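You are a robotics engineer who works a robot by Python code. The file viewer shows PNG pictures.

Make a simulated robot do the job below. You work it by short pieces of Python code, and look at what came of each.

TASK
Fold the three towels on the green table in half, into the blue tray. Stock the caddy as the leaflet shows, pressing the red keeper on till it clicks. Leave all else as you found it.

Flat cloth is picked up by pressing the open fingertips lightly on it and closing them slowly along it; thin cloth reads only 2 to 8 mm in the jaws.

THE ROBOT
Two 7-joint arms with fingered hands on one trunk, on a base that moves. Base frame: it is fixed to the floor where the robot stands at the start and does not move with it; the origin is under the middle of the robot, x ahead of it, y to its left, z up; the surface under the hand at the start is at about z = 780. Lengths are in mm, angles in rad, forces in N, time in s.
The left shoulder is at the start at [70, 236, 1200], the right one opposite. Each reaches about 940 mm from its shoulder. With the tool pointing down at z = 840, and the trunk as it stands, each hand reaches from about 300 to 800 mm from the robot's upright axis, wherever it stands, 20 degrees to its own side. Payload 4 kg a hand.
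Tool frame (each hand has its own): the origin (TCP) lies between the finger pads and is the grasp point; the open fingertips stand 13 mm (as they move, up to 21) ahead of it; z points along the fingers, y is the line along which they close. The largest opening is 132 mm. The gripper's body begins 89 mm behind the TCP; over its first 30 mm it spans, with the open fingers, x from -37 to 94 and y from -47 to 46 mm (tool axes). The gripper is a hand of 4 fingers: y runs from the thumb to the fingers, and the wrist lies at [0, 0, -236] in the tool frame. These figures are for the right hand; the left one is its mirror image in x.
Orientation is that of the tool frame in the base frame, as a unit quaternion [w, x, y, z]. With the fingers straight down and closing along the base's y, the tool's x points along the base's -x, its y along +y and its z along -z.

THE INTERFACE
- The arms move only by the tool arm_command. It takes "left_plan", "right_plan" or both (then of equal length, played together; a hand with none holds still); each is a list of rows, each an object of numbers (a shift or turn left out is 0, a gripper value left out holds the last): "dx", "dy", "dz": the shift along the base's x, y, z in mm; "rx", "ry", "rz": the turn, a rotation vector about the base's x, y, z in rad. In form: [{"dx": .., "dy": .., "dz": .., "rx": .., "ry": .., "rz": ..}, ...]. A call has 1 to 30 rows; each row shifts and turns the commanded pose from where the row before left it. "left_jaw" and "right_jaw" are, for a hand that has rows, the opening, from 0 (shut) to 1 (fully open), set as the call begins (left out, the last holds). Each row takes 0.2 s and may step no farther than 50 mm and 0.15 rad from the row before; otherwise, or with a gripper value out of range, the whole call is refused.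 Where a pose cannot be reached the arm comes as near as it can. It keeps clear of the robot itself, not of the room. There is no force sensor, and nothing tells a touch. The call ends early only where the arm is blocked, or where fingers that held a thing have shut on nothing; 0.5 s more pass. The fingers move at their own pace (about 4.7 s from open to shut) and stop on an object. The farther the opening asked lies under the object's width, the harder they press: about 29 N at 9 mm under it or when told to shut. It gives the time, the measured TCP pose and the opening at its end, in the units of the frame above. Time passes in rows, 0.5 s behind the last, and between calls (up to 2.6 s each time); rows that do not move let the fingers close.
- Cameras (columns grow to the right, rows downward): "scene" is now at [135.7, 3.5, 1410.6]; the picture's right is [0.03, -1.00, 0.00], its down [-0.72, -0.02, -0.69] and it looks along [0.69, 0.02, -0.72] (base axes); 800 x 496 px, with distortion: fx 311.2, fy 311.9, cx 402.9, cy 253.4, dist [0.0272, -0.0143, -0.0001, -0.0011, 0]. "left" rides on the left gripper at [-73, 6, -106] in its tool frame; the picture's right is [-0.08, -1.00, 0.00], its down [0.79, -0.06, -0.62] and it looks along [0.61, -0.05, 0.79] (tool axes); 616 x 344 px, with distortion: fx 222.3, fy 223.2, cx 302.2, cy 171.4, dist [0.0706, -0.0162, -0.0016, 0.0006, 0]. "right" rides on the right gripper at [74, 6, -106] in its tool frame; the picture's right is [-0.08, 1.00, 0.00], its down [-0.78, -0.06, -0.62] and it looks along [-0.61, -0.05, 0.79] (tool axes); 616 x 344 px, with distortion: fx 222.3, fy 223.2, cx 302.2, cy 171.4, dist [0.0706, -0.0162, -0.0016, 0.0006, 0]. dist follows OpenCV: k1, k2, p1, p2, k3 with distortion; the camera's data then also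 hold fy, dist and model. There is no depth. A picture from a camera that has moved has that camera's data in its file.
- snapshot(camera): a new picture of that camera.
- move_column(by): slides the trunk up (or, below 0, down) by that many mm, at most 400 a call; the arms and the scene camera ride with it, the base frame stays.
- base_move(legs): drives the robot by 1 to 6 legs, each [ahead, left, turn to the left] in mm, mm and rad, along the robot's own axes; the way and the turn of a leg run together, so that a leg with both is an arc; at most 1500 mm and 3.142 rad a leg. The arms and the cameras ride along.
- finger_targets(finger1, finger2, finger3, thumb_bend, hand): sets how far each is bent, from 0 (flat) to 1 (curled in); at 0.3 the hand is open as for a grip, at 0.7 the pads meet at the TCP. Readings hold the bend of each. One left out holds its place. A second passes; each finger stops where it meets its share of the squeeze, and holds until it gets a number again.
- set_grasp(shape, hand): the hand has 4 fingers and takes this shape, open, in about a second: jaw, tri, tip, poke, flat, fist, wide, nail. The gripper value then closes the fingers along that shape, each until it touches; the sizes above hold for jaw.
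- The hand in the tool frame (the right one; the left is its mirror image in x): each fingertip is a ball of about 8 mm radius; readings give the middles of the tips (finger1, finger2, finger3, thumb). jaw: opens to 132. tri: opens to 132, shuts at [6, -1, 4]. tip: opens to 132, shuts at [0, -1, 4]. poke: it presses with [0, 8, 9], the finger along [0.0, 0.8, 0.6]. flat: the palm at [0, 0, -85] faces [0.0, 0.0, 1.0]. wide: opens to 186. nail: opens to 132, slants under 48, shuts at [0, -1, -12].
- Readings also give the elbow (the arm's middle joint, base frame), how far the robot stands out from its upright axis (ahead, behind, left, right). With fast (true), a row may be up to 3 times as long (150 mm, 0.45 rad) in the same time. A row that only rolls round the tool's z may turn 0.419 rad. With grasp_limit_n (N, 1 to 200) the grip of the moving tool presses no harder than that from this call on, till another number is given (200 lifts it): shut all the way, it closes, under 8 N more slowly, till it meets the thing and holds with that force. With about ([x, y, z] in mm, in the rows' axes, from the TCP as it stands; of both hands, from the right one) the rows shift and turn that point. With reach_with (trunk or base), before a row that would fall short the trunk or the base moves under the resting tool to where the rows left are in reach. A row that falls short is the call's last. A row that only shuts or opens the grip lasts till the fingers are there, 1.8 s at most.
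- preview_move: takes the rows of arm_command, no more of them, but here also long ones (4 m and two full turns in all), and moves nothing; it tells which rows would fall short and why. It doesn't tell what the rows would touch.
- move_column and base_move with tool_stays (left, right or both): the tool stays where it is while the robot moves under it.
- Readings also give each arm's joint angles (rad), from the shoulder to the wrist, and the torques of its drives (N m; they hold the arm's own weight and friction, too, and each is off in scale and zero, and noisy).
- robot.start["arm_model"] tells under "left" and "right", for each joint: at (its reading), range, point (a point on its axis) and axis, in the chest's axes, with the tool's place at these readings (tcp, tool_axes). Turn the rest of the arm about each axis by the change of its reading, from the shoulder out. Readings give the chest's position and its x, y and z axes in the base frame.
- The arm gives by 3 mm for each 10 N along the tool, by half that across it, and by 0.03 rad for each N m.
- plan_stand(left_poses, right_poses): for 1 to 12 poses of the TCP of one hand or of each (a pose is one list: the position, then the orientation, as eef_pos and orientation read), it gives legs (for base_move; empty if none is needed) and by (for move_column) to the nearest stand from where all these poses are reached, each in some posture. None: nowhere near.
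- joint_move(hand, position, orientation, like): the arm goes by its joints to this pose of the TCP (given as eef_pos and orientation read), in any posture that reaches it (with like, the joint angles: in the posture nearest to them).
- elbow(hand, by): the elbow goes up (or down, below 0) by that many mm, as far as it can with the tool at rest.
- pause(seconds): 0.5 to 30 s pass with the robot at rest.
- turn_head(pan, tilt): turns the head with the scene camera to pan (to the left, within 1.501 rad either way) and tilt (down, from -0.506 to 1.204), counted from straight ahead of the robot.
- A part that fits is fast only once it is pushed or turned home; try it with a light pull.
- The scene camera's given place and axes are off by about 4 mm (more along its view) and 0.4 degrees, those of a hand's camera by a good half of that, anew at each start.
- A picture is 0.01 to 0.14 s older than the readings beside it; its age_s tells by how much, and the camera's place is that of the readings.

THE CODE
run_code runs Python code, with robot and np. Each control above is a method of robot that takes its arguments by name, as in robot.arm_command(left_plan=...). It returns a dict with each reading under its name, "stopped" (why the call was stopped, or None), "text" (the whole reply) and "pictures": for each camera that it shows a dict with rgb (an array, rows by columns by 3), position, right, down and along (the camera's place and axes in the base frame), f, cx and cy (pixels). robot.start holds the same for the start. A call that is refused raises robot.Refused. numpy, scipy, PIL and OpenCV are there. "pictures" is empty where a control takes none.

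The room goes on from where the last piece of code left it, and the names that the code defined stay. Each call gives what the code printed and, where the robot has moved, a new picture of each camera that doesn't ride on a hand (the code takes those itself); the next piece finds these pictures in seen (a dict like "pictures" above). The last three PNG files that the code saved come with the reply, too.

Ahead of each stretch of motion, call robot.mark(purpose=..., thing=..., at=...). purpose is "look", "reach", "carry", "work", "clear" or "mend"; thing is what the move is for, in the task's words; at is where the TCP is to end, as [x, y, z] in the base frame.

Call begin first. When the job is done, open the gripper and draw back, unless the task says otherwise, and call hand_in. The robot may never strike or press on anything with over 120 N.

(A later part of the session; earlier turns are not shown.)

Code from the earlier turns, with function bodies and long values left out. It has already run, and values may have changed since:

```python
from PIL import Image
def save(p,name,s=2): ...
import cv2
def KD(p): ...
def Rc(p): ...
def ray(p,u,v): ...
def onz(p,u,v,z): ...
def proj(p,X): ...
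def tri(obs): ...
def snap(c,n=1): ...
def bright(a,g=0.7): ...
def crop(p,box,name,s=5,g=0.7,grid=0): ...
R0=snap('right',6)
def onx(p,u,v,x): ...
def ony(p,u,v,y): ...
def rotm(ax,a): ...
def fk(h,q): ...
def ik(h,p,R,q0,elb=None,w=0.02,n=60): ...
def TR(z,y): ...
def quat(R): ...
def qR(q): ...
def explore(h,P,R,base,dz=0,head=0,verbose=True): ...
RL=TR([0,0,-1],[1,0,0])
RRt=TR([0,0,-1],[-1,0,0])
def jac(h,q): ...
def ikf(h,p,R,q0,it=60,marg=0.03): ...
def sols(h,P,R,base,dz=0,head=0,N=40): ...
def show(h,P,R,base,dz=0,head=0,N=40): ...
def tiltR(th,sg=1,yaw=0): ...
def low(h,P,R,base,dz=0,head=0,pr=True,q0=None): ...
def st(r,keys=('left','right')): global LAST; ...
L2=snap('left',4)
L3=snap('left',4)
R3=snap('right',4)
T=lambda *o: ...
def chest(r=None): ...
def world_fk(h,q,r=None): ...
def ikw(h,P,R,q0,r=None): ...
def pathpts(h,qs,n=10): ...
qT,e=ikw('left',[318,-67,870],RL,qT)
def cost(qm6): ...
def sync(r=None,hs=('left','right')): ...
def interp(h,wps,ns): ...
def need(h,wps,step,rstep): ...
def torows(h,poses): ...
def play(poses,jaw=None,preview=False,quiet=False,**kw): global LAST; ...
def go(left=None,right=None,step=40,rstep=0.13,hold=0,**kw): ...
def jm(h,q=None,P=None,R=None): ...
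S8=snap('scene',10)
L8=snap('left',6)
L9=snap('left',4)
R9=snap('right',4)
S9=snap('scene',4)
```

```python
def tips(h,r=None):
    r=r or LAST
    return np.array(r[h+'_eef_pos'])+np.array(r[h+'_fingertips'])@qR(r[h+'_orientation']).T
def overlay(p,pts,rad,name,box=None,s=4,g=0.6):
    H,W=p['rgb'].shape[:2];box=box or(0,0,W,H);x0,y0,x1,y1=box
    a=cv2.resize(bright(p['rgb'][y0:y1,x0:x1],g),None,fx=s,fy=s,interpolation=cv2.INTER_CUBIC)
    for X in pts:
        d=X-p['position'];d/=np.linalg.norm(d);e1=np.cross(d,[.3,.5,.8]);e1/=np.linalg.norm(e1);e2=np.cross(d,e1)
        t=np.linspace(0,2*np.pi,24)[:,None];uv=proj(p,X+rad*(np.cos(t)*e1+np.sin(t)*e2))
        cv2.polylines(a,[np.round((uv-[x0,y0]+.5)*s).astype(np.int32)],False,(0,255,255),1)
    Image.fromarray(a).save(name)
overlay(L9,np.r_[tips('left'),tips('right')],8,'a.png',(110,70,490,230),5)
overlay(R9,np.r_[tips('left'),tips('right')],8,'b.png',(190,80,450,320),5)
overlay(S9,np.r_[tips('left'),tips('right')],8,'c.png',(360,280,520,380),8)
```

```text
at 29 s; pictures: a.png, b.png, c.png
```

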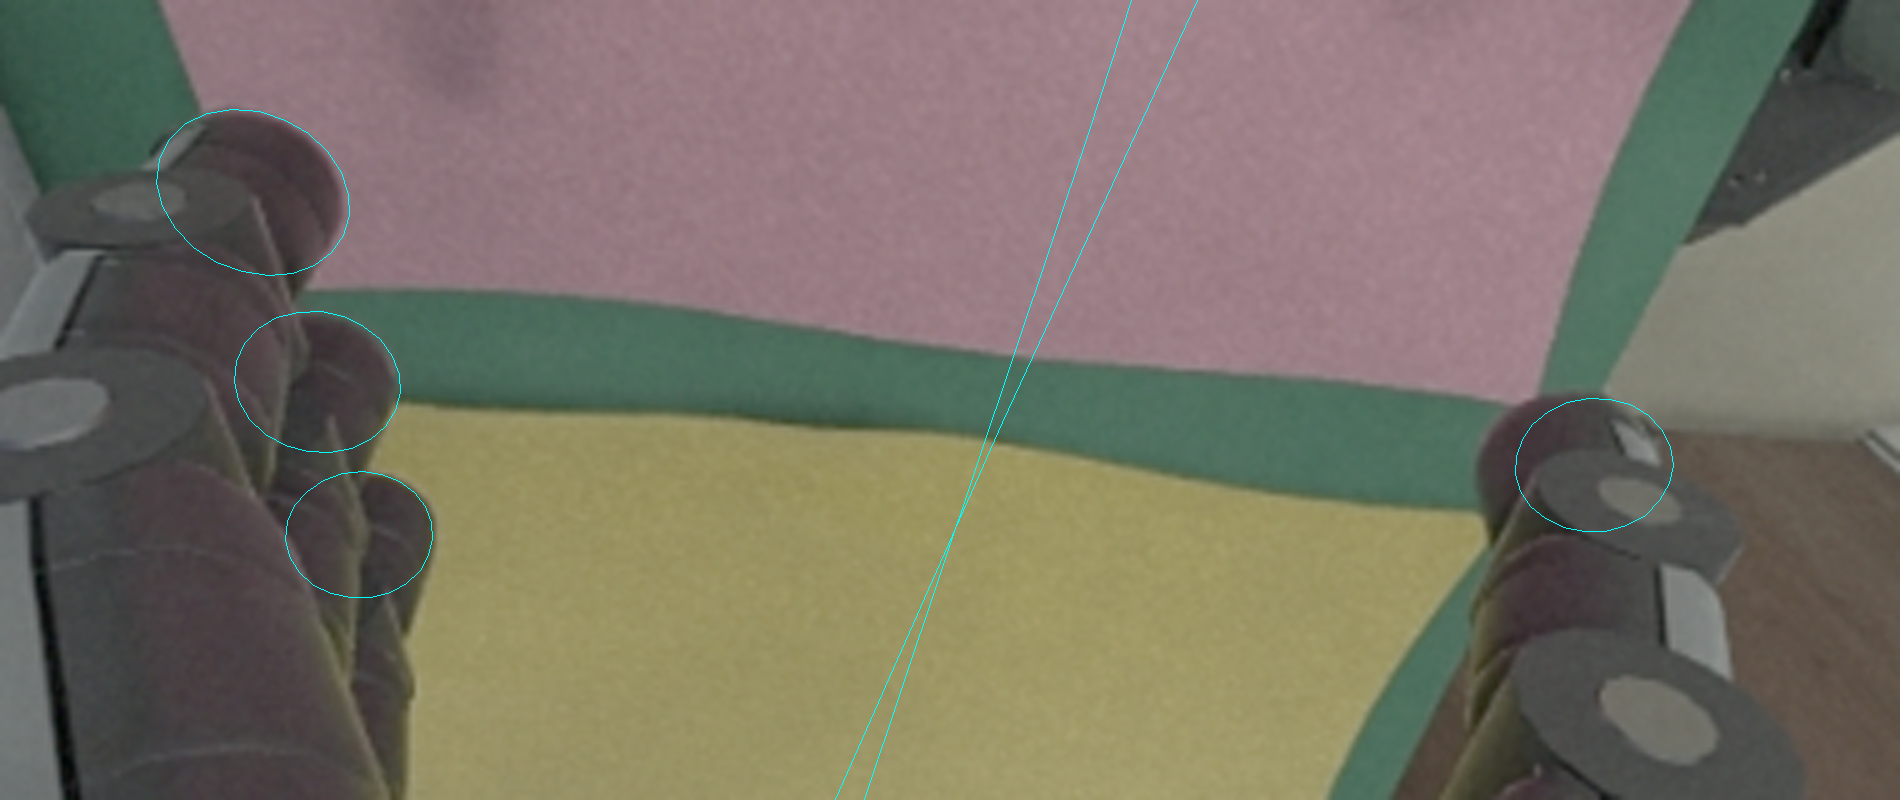

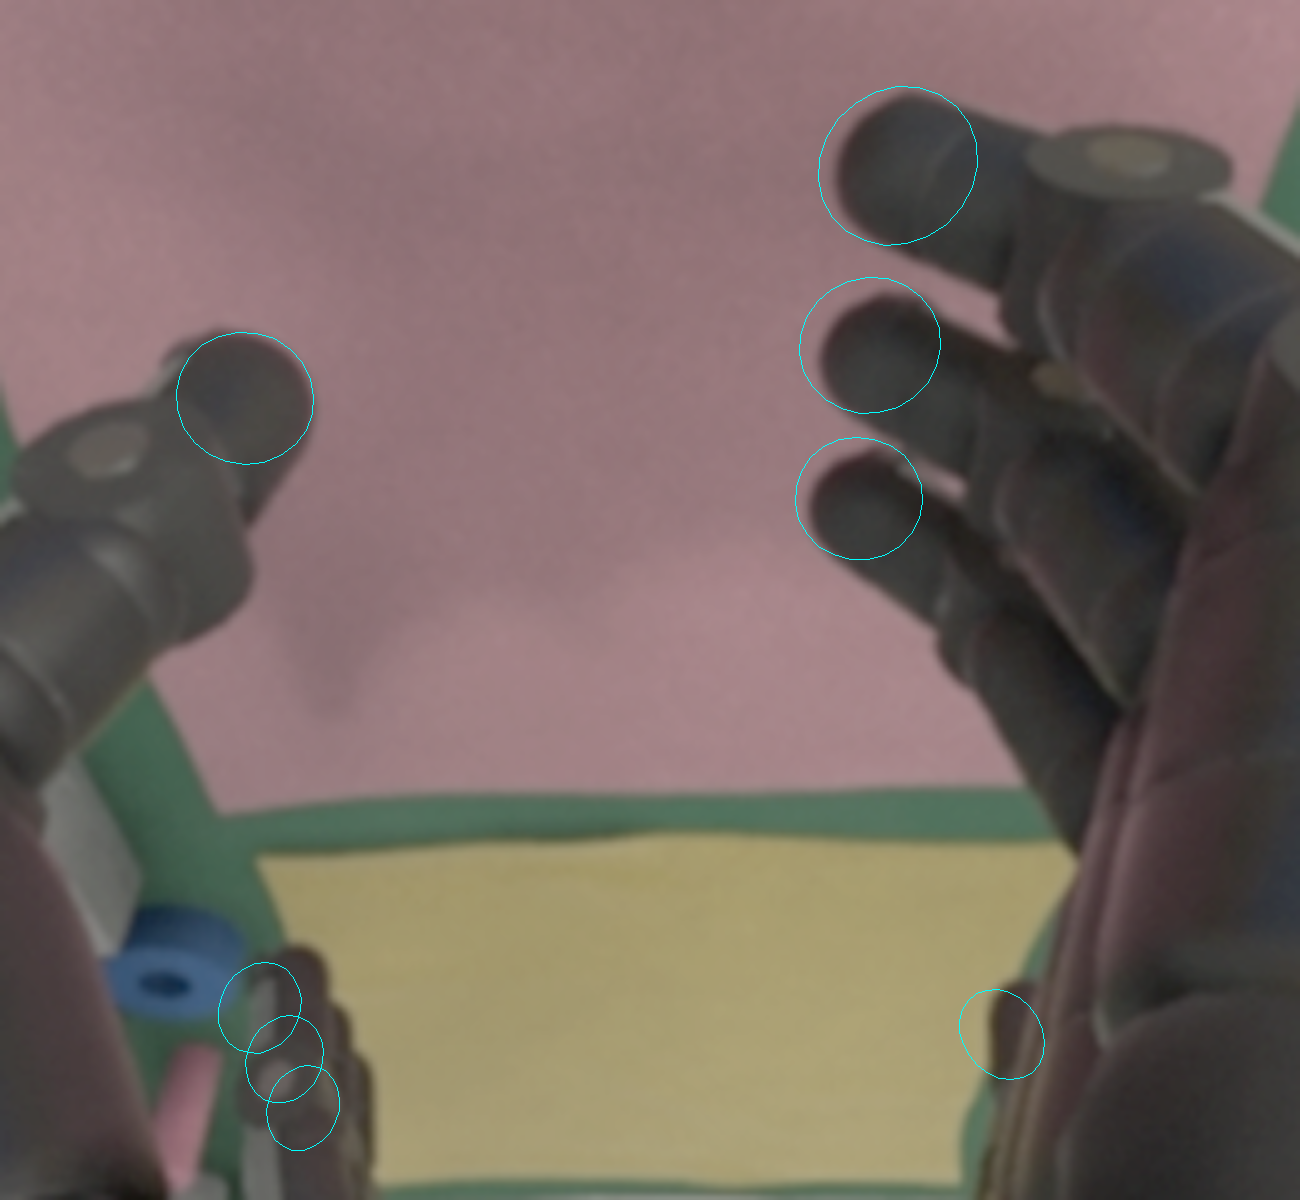

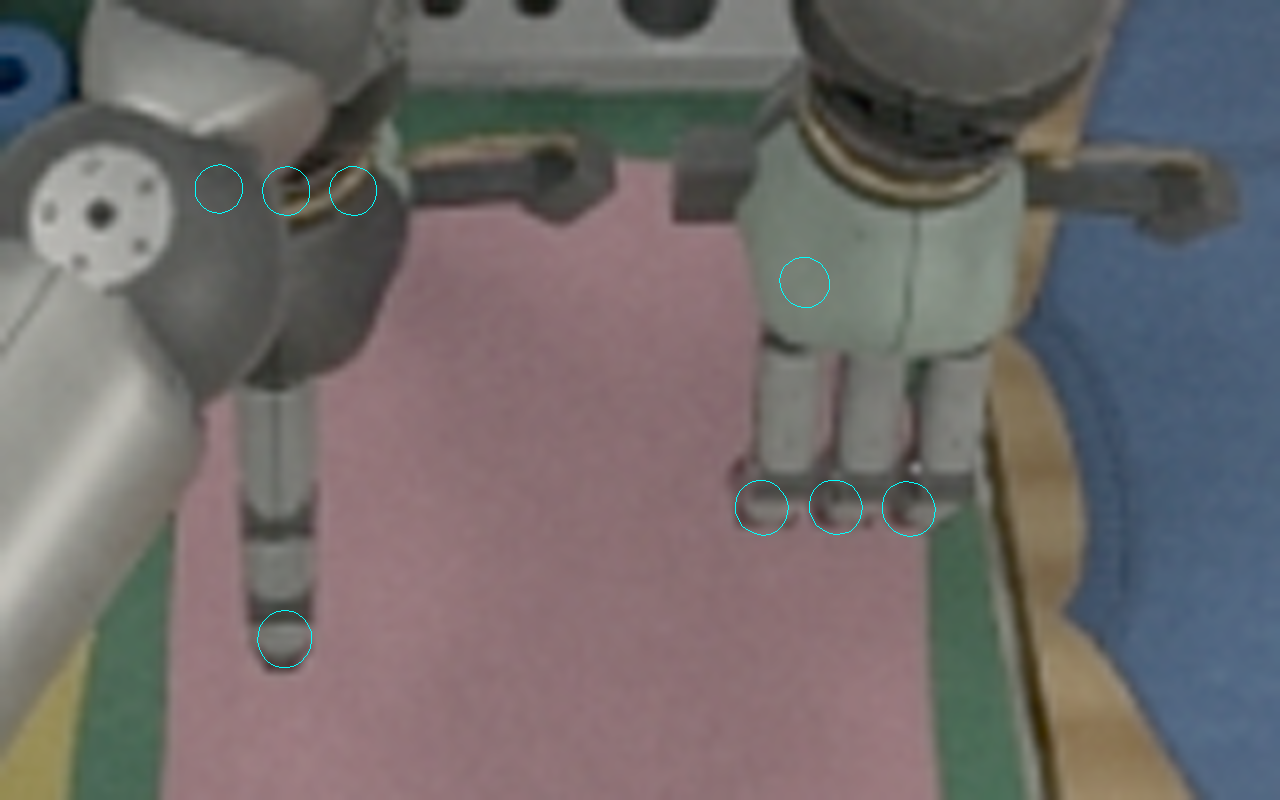

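```python
robot.mark(purpose='reach',thing='pink towel',at=[325,-67,792])
r=go(left=[([325,-66,830],RL),([325,-66,801],RL)],right=[([313,-240,830],RRt),([313,-240,801],RRt)],step=[10,4],jaw=0.45)
def force(h,r,r0):
    c,C=chest(r);P,R,pts,J=jac(h,np.array(r[h+'_joint angles']))
    d=np.array(r[h+'_joint torques'])-np.array(r0[h+'_joint torques'])
    return C@np.linalg.lstsq(J[:3].T/1000,-d,rcond=None)[0]
r0=r
for z in(797,794):
    r=go(left=[([325,-66,z],RL)],right=[([313,-240,z],RRt)],quiet=True)
    for h in('left','right'):print(z,h,r[h+'_eef_pos'],force(h,r,r0),r[h+'_opening'],r[h+'_fingertips'])
```

```text
stopped None t 31.6 base [-148.2, -85.6, -0.005] chest [-145.4, -85.2, 1399.1] out [540.0, 290.0, 300.0, 440.0]
  left [325.0, -66.0, 800.9] [0.0, 0.707, 0.707, 0.001] open 59.3 elb [5.8, 103.8, 1064.1] 
     q [0.169, -0.091, -0.513, 1.396, 0.138, -1.585, 0.386] tq [9.35, -5.79, -3.33, 7.75, -0.08, 0.2, 0.11]
  right [313.4, -240.0, 801.9] [0.0, -0.706, 0.708, 0.001] open 58.9 elb [230.1, -440.9, 1298.1] 
     q [1.307, 0.426, -2.142, 1.522, -0.881, -0.209, -0.48] tq [22.62, -1.23, 6.03, -0.25, 0.13, -0.14, 0.17]
   err left [ 0.   0.  -0.1] [0.001, -0.001, 0.0]
   err right [0.4 0.  0.9] [0.001, 0.001, -0.003]
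797 left [324.8, -66.7, 797.2] [-1.3  0.3  0.1] 59.3 [[-23.6, 37.4, 5.1], [0.3, 36.7, 5.0], [22.9, 36.6, 4.7], [-0.4, -40.4, 4.4]]
797 right [313.1, -239.3, 797.8] [ 0.7  0.1 -1.1] 58.9 [[22.7, 37.1, 5.8], [0.5, 36.4, 6.1], [-22.4, 36.9, 5.2], [-0.4, -38.7, 4.9]]
794 left [325.1, -66.7, 796.1] [-0.7 -0.6  3.1] 59.3 [[-23.6, 37.4, 5.1], [0.3, 36.7, 5.0], [22.9, 36.6, 4.7], [-0.4, -40.4, 4.4]]
794 right [313.7, -239.6, 794.9] [0.3 0.1 1.2] 58.9 [[22.7, 37.1, 5.8], [0.5, 36.4, 6.1], [-22.4, 36.9, 5.2], [-0.4, -38.7, 4.9]]
at 33 s; pictures: scene
```

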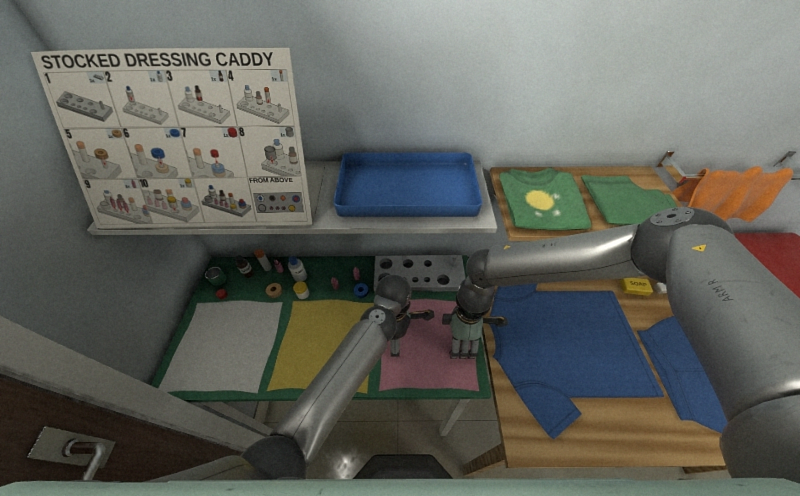

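```python
r=go(left=[([325,-66,793],RL)],right=[([313,-240,791],RRt)],quiet=True)
for h in('left','right'):print(h,r[h+'_eef_pos'],force(h,r,r0),r[h+'_opening'],r[h+'_fingertips'])
La=snap('left',2);Ra=snap('right',2)
def pair(a,b,name,s=2,g=0.6):
    im=np.vstack([bright(a['rgb'],g),bright(b['rgb'],g)]);Image.fromarray(cv2.resize(im,None,fx=s,fy=s,interpolation=cv2.INTER_CUBIC)).save(name)
pair(La,Ra,'a.png')
```

```text
left [325.3, -66.7, 795.7] [-0.8  0.   4.8] 58.9 [[-23.6, 37.4, 5.1], [0.3, 36.7, 5.0], [22.9, 36.6, 4.7], [-0.4, -40.4, 4.4]]
right [313.5, -240.1, 792.4] [-0.4 -0.6  1. ] 58.9 [[22.7, 37.1, 5.8], [0.5, 36.4, 6.1], [-22.4, 36.9, 5.2], [-0.4, -38.7, 4.9]]
at 33 s; pictures: scene, a.png
```

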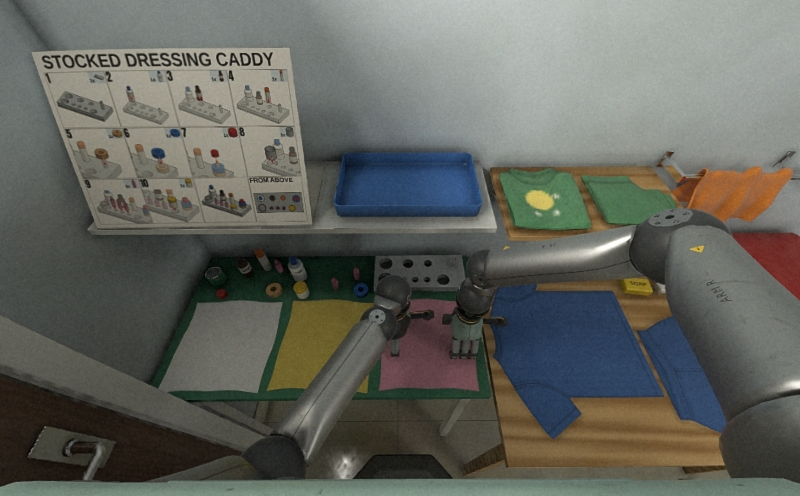

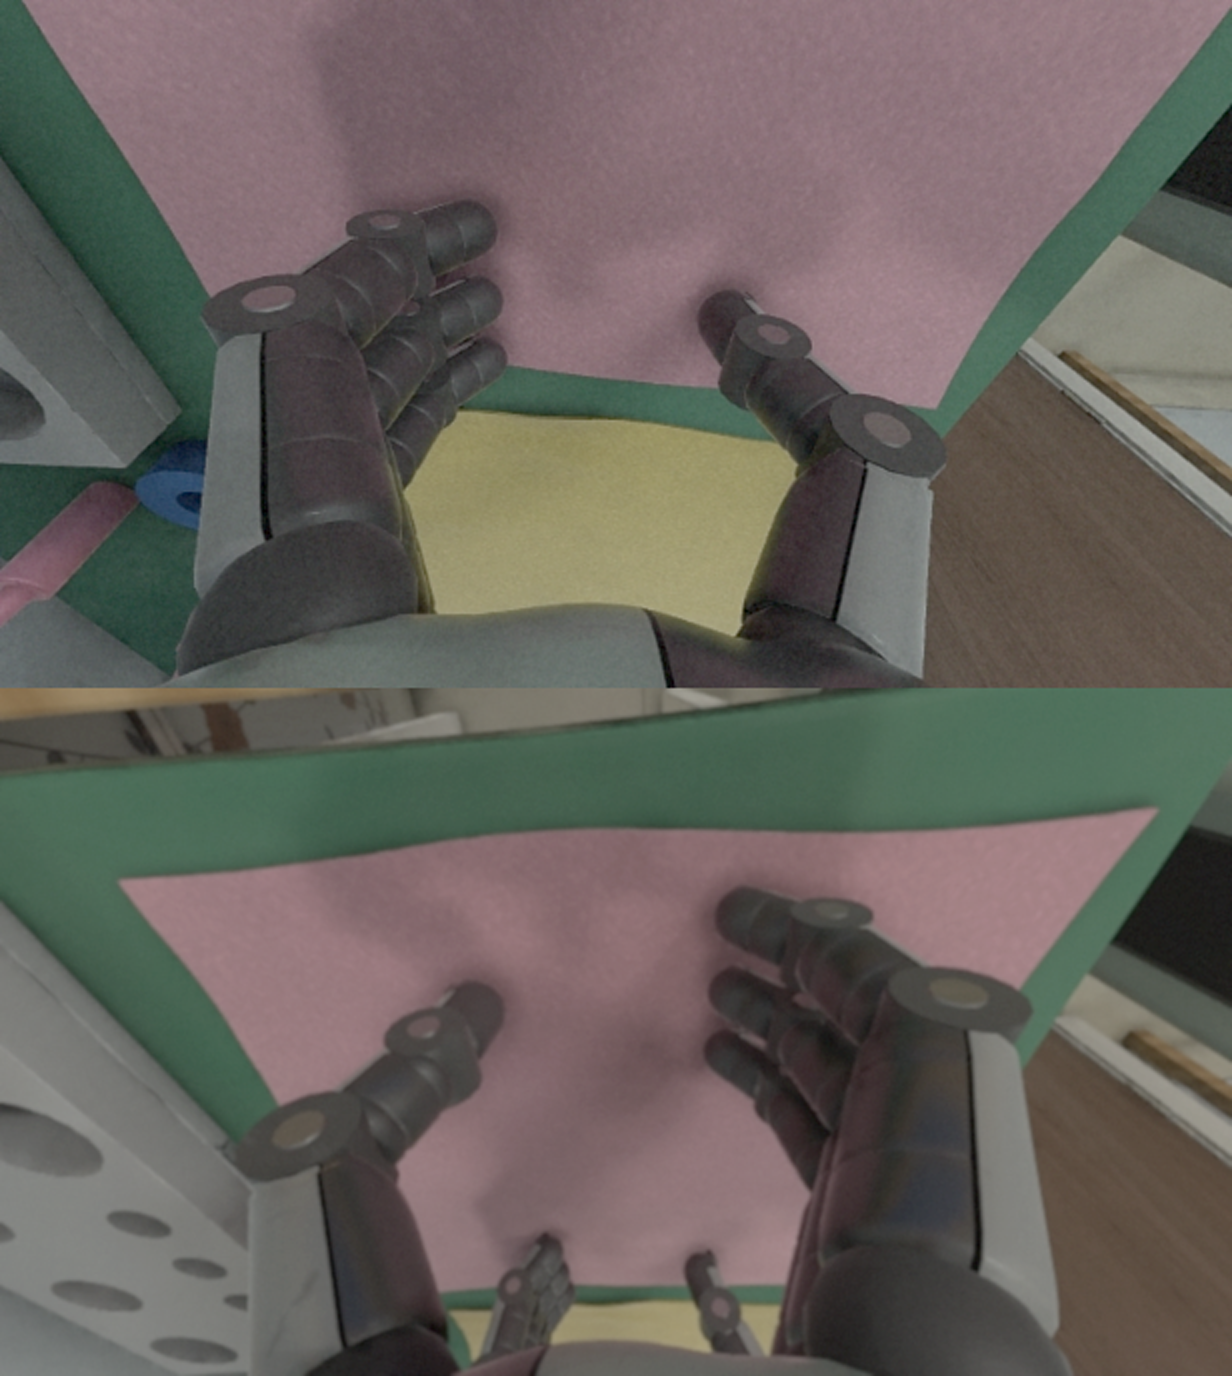

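```python
r=go(left=[([325,-66,792],RL)],right=[([313,-240,788],RRt)],quiet=True)
for h in('left','right'):print(h,r[h+'_eef_pos'],force(h,r,r0),r[h+'_opening'])
robot.mark(purpose='work',thing='pink towel',at=[325,-66,792])
r=go(left=[(None,None)],right=[(None,None)],hold=11,jaw=0)
for h in('left','right'):print(h,r[h+'_eef_pos'],force(h,r,r0),r[h+'_opening'],r[h+'_fingertips'])
La=snap('left',2);Ra=snap('right',2);pair(La,Ra,'a.png')
```

```text
left [325.0, -67.0, 795.5] [-2.1  0.   6.1] 59.3
right [313.7, -240.2, 791.3] [ 0.  -1.8  7.1] 59.7
stopped None t 39.3 base [-148.2, -85.6, -0.005] chest [-147.0, -84.9, 1399.4] out [540.0, 290.0, 300.0, 440.0]
  left [324.6, -67.0, 795.9] [0.001, 0.707, 0.707, 0.001] open 0.4 elb [5.8, 103.2, 1065.1] 
     q [0.171, -0.094, -0.511, 1.375, 0.138, -1.567, 0.386] tq [7.51, -4.04, -3.21, 5.2, -0.02, 0.64, 0.1]
  right [315.7, -239.2, 791.8] [0.0, -0.706, 0.708, 0.0] open 3.5 elb [229.0, -436.0, 1291.1] 
     q [1.286, 0.412, -2.143, 1.478, -0.864, -0.204, -0.499] tq [16.92, -1.57, 3.35, 0.82, -0.55, 0.55, 0.11]
   err left [-0.4 -1.   3.9] [0.0, -0.003, 0.0]
   err right [2.7 0.8 3.8] [0.0, 0.0, -0.003]
left [324.6, -67.0, 795.9] [-2.4  0.3  8.4] 0.4 [[-22.8, -14.6, -1.0], [0.5, 9.2, 6.5], [23.4, 0.5, -0.4], [-0.5, 2.1, -3.8]]
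right [315.7, -239.2, 791.8] [ 3.6 -0.4  8.7] 3.5 [[22.7, 5.4, -0.1], [0.4, 24.7, 4.8], [-23.0, 11.2, 1.4], [-0.2, 9.7, -4.4]]
at 39 s; pictures: scene, a.png
```

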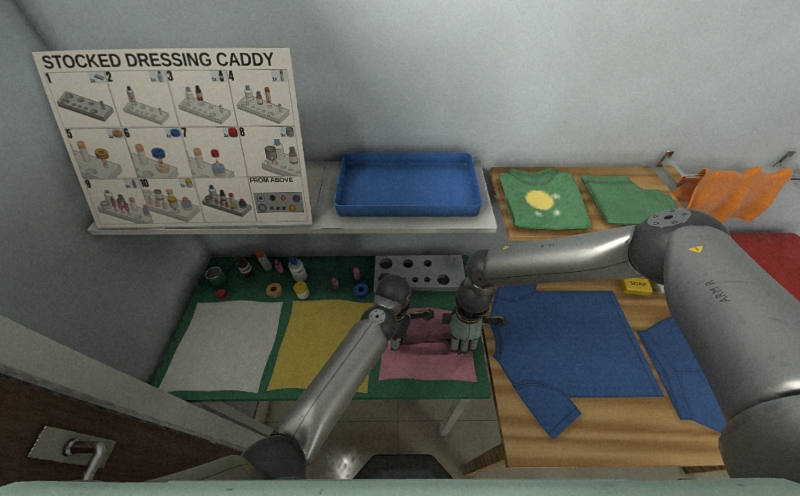

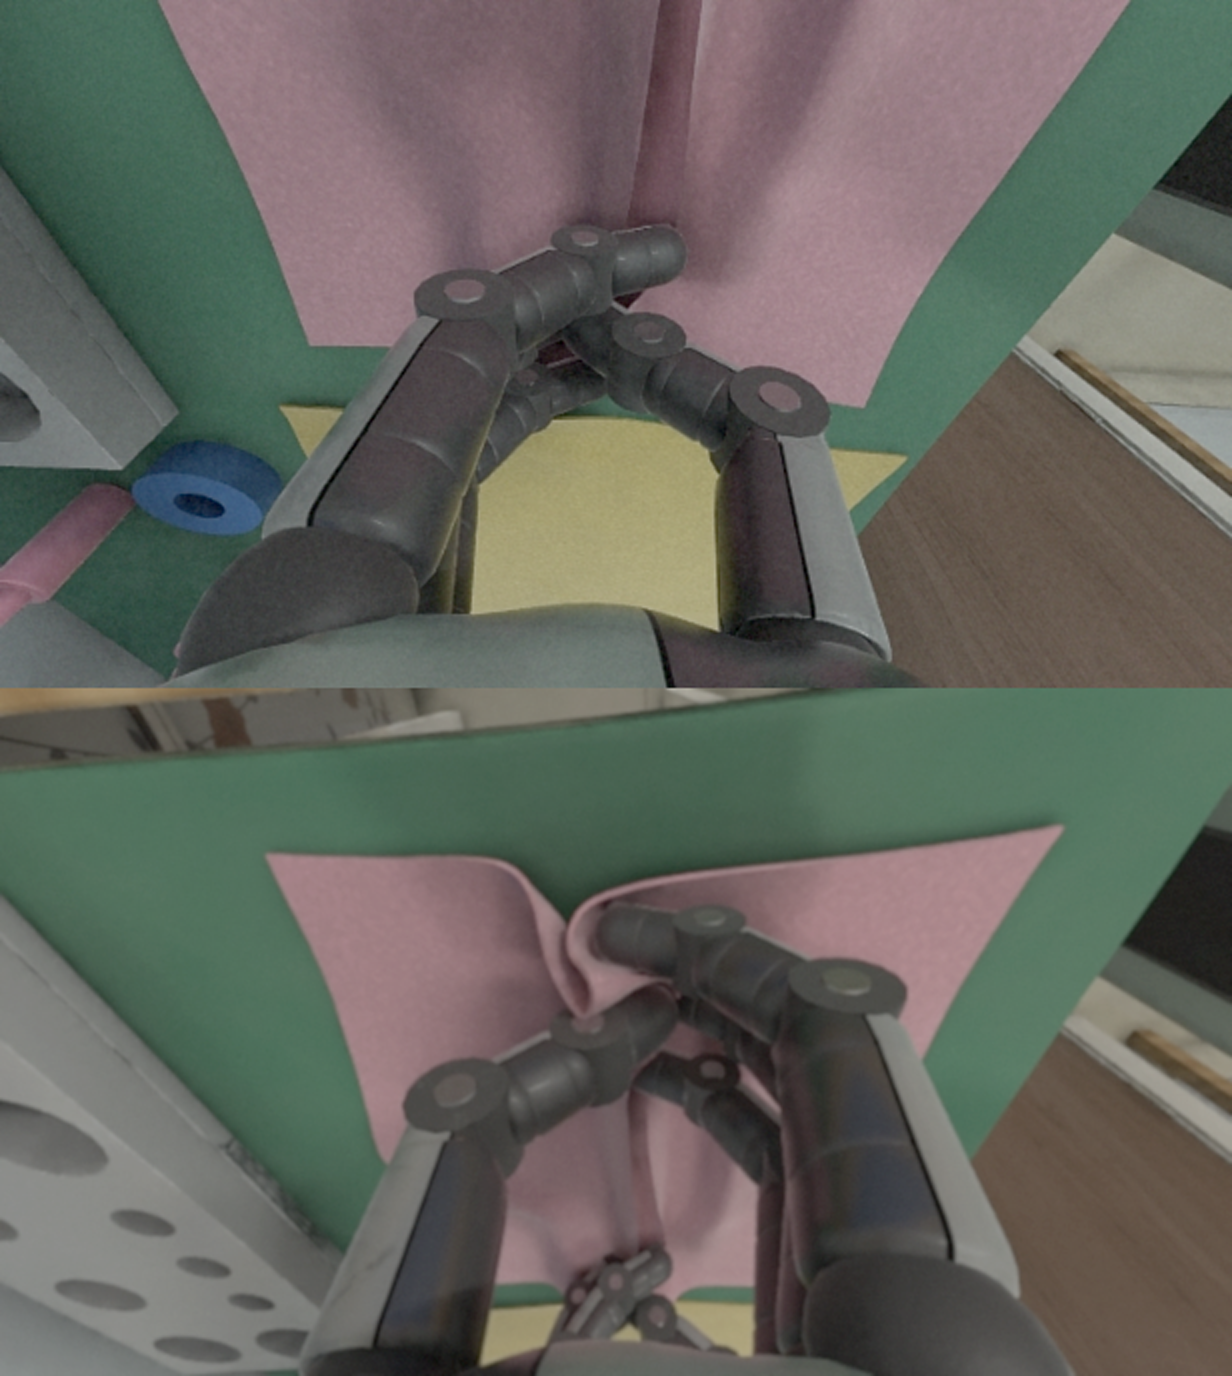

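```python
La=snap('left',8);Ra=snap('right',8);Sa=snap('scene',8)
crop(La,(200,0,420,240),'a.png',5,0.5);crop(Ra,(220,70,430,344),'b.png',5,0.5);crop(Sa,(370,290,500,400),'c.png',9,0.6)
```

```text
at 39 s; pictures: a.png, b.png, c.png
```

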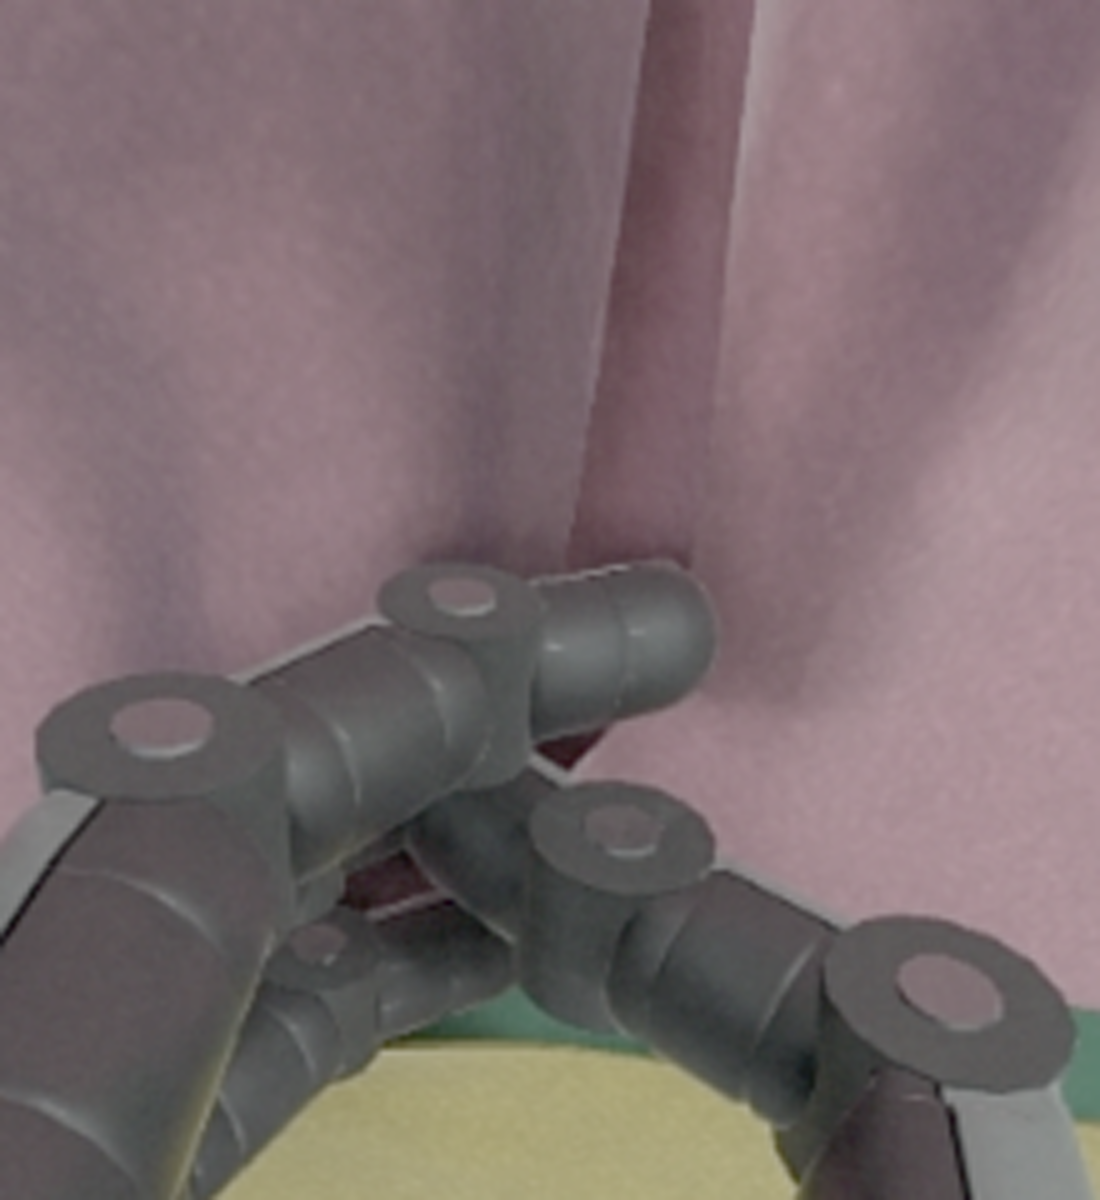

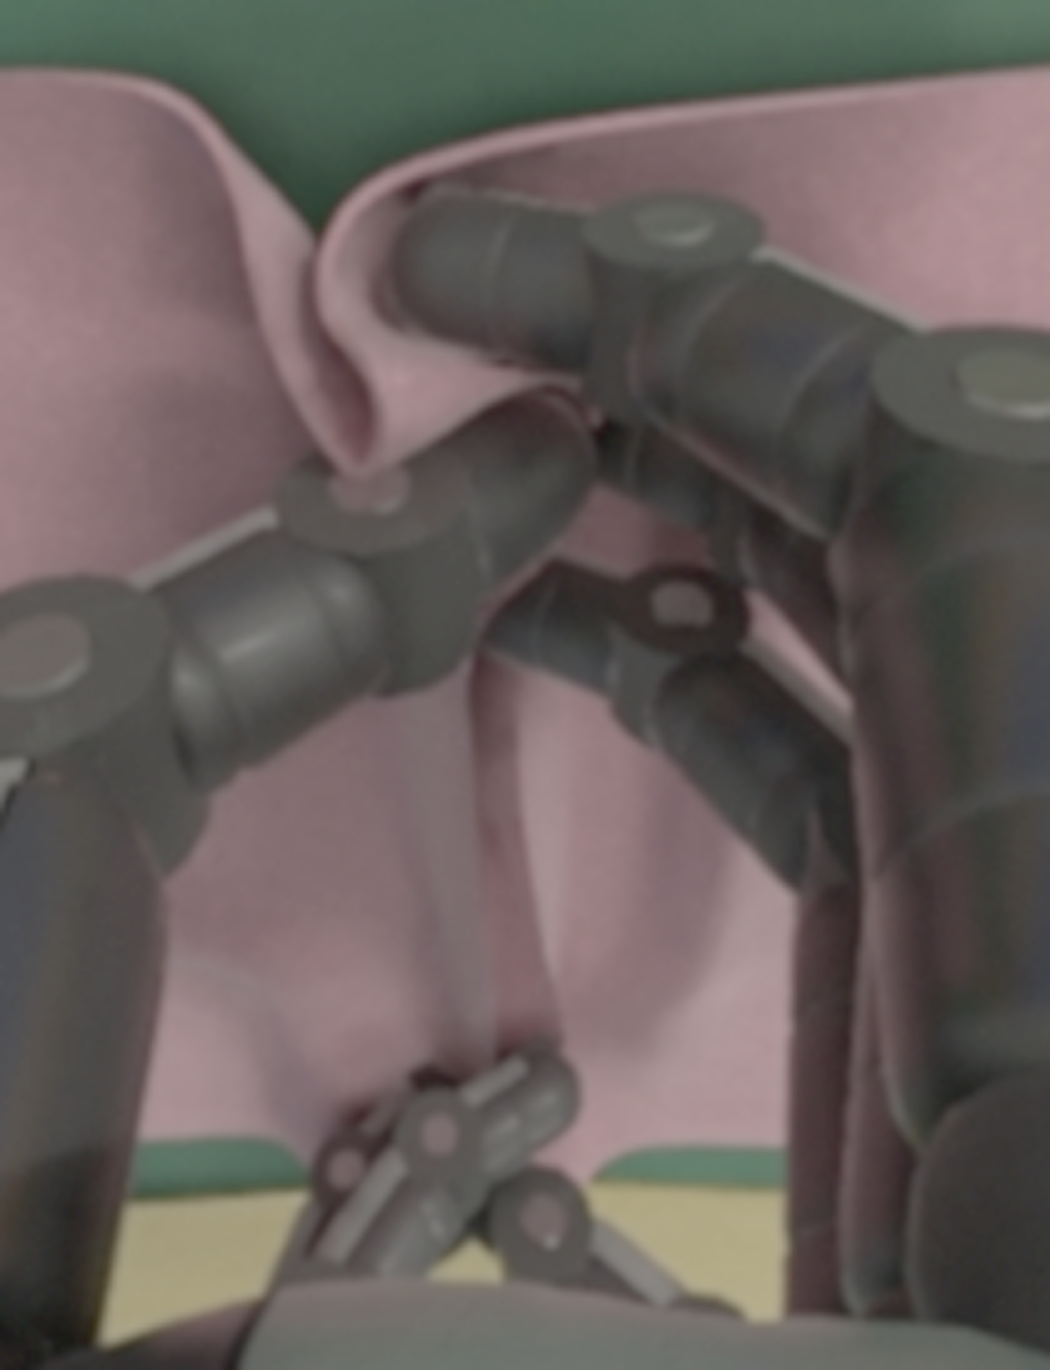

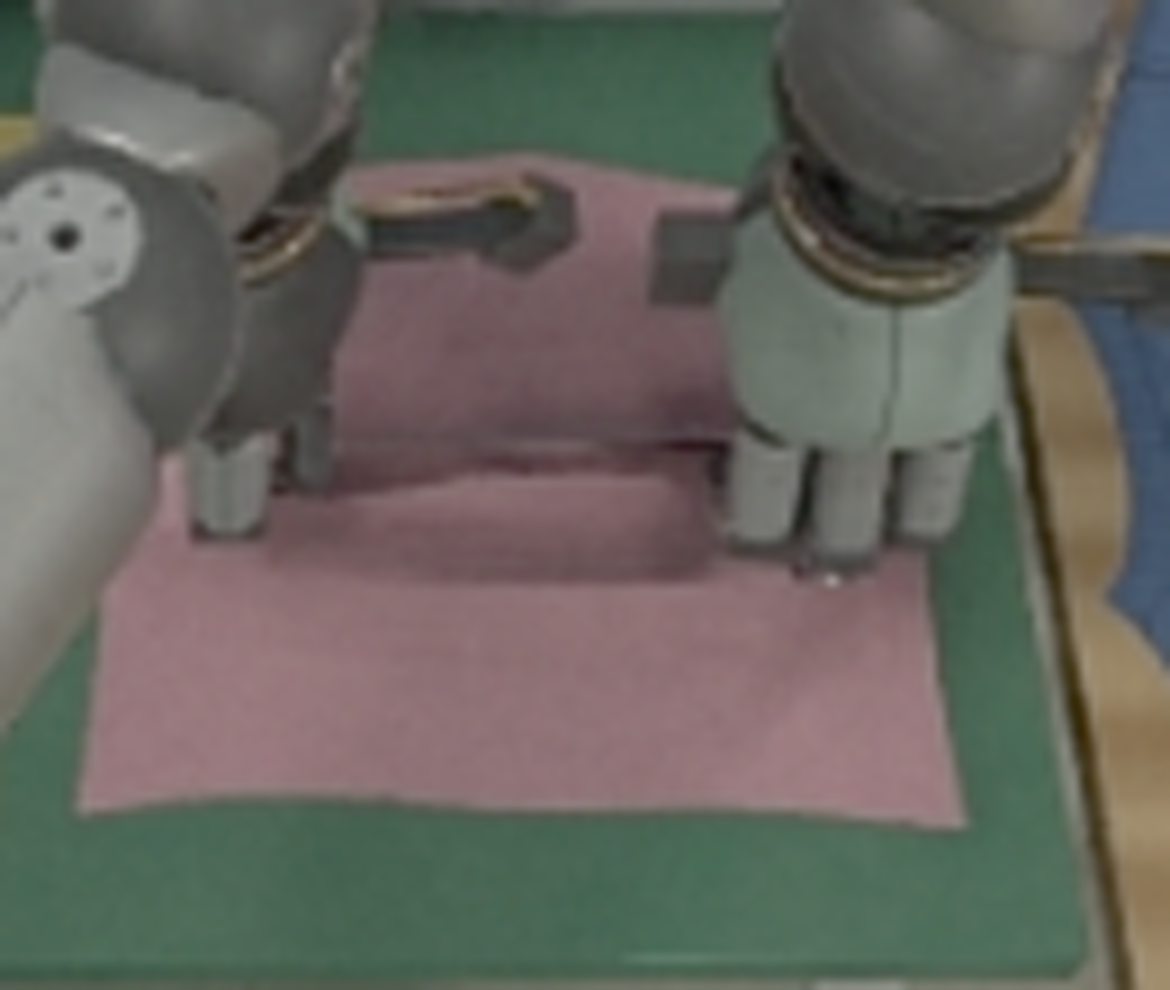

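```python
robot.mark(purpose='carry',thing='pink towel',at=[325,-66,836])
r=go(left=[([325,-66,836],RL)],right=[([315,-240,832],RRt)],step=8)
for h in('left','right'):print(h,r[h+'_opening'],r[h+'_fingertips'])
La=snap('left',2);Ra=snap('right',2);pair(La,Ra,'a.png');Sa=snap('scene',4);crop(Sa,(370,270,500,400),'c.png',8,0.6)
```

```text
clock: 40.9
left_eef_pos: [324.9, -66.6, 834.9]
left_orientation: [0.0, 0.707, 0.707, 0.001]
left_opening: 0.0
left_shape: jaw
left_bend: [0.78, 0.68, 0.74, 0.78]
left_fingertips: [[-22.8, -9.7, -0.8], [0.3, 9.6, 6.6], [22.7, 0.5, 1.6], [0.6, 3.9, -3.6]]
left_joint angles: [0.173, -0.079, -0.527, 1.494, 0.145, -1.679, 0.393]
left_joint torques: [9.43, -5.29, -3.04, 7.47, -0.08, 0.02, 0.09]
left_elbow: [6.9, 108.1, 1063.9]
right_eef_pos: [315.4, -240.2, 831.4]
right_orientation: [-0.001, -0.706, 0.708, 0.0]
right_opening: 2.0
right_shape: jaw
right_bend: [0.73, 0.6, 0.71, 0.74]
right_fingertips: [[23.0, 4.1, -0.3], [0.3, 25.1, 5.2], [-23.3, 8.0, 1.4], [0.2, 10.7, -4.1]]
right_joint angles: [1.356, 0.459, -2.112, 1.597, -0.939, -0.209, -0.447]
right_joint torques: [22.61, -1.72, 5.57, -0.25, -0.01, -0.04, 0.12]
right_elbow: [231.2, -451.1, 1315.0]
left joints allow a turn about the tool's z of: [1.745, -2.269]
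right joints allow a turn about the tool's z of: [3.84, -2.793]
trunk travel left (down, up): [-879.0, 61.0]
robot x, y, heading: [-148.2, -85.6, -0.005]
stands out: [540.0, 290.0, 300.0, 450.0]
chest position: [-145.6, -85.7, 1399.3]
chest axes: [[1.0, -0.0039, -0.0032], [0.0039, 1.0, 0.0008], [0.0032, -0.0008, 1.0]]
head pan, tilt: [0.0, 0.901]
stopped in row 6 (left hand): the held thing left the tool; the commanded pose is now the measured one
stopped stopped in row 6 (left hand): the held thing left the tool; the commanded pose is now the measured one t 40.9 base [-148.2, -85.6, -0.005] chest [-145.6, -85.7, 1399.3] out [540.0, 290.0, 300.0, 450.0]
  left [324.9, -66.6, 834.9] [0.0, 0.707, 0.707, 0.001] open 0.0 elb [6.9, 108.1, 1063.9] 
     q [0.173, -0.079, -0.527, 1.494, 0.145, -1.679, 0.393] tq [9.43, -5.29, -3.04, 7.47, -0.08, 0.02, 0.09]
  right [315.4, -240.2, 831.4] [-0.001, -0.706, 0.708, 0.0] open 2.0 elb [231.2, -451.1, 1315.0] 
     q [1.356, 0.459, -2.112, 1.597, -0.939, -0.209, -0.447] tq [22.61, -1.72, 5.57, -0.25, -0.01, -0.04, 0.12]
Traceback (most recent call last):
  File "code31", line 3, in <module>
    r=go(left=[([325,-66,836],RL)],right=[([315,-240,832],RRt)],step=8)
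  File "code21", line 53, in go
    return play(poses,**kw)
  File "code21", line 41, in play
    print(r['text']);st(r,tuple(poses));sync(r,tuple(poses));raise RuntimeError('stopped')
                                                             ^^^^^^^^^^^^^^^^^^^^^^^^^^^^^
RuntimeError: stopped
at 41 s; pictures: scene
```

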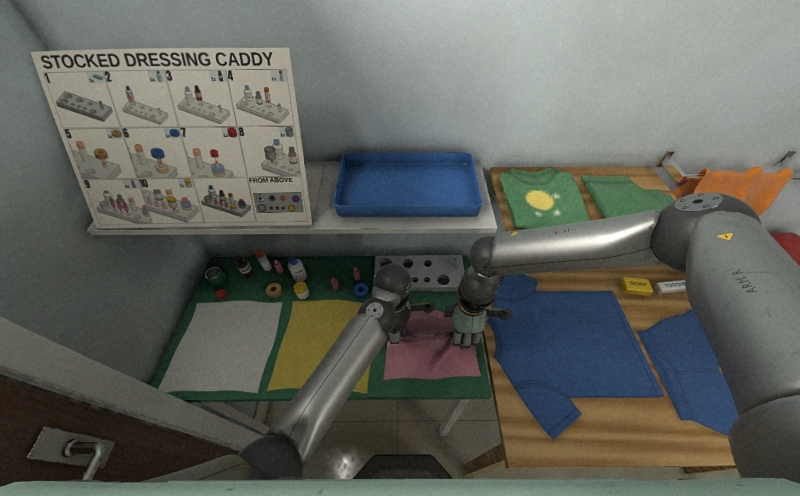

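```python
La=snap('left',4);Ra=snap('right',4);pair(La,Ra,'a.png');Sa=snap('scene',6);crop(Sa,(370,270,500,400),'c.png',8,0.6)
```

```text
at 41 s; pictures: a.png, c.png
```

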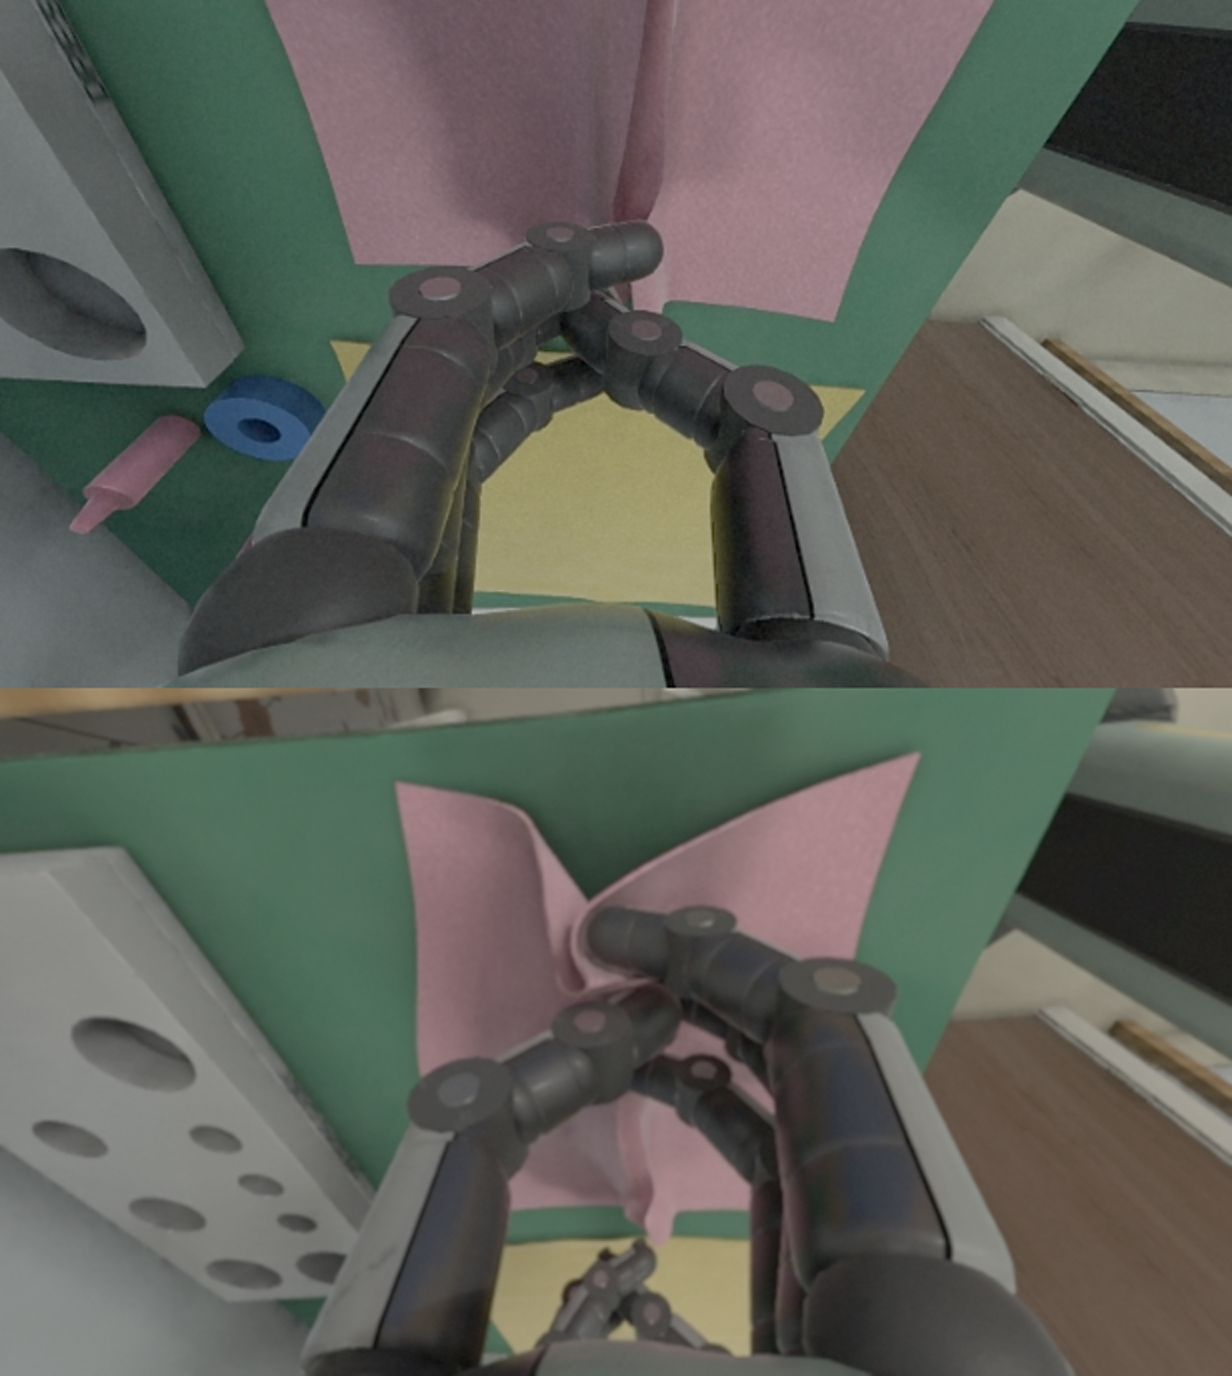

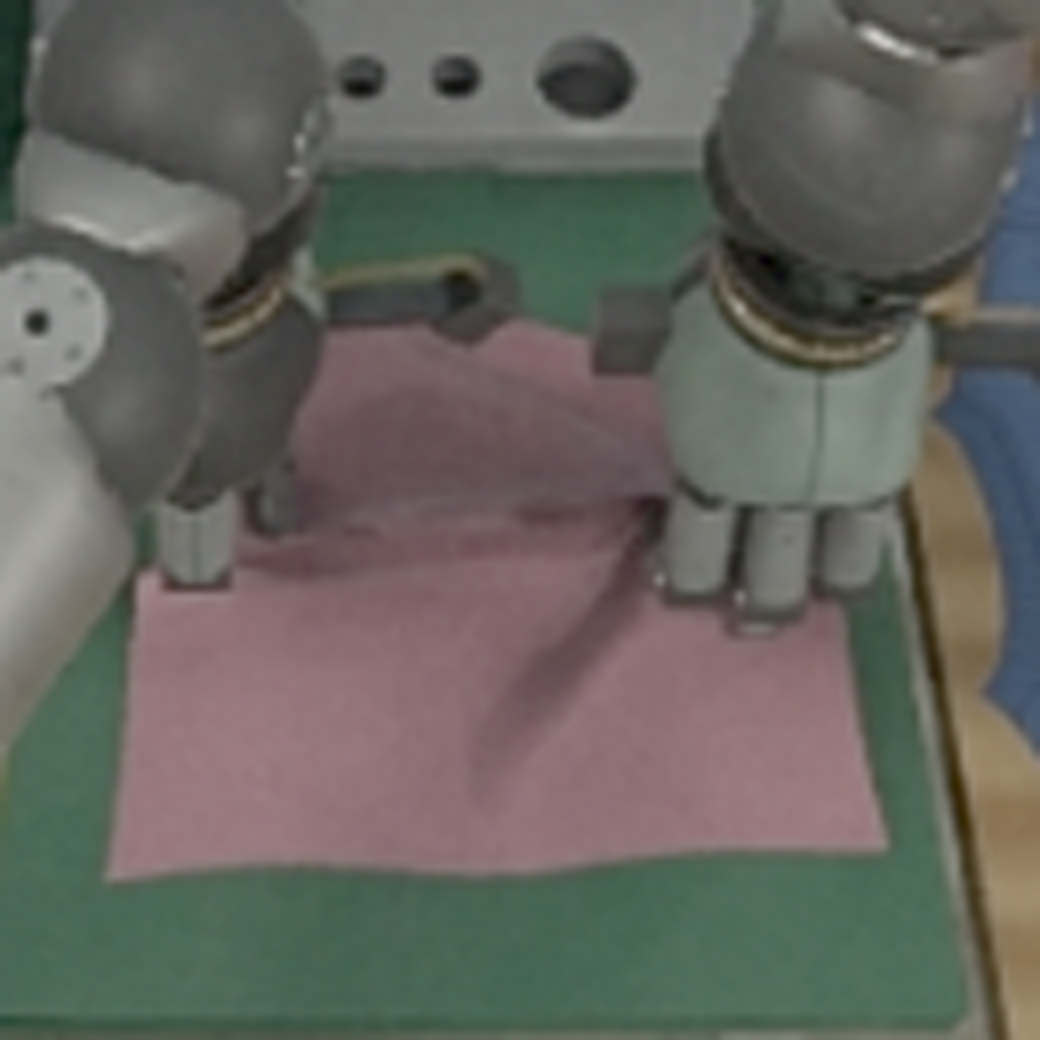

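```python
print([onz(La,u,v,z) for u,v,z in((177,131,782),(417,160,782),(334,150,782),(330,60,795),(315,60,785),(328,10,800))])
print([onz(Ra,u,v,z) for u,v,z in((326,275,805),(315,262,782),(338,262,782))])
print(T((La,326,158),(Ra,328,277)))
crop(La,(250,60,400,200),'a.png',7,0.55,10);crop(Ra,(270,200,400,320),'b.png',8,0.55,10)
```

```text
[array([421.2, -48.4, 782. ]), array([223.5, -36.5, 782. ]), array([295.7, -41.3, 782. ]), array([ 311.5, -110.9,  795. ]), array([ 319.7, -108.2,  785. ]), array([ 316.8, -133.8,  800. ])]
[array([302.3, -55.6, 805. ]), array([314.5, -44.3, 782. ]), array([285.1, -42.1, 782. ])]
([302.2, -45.3, 801.5], [[3.2, 0.9], [-2.1, -0.5]])
at 41 s; pictures: a.png, b.png
```

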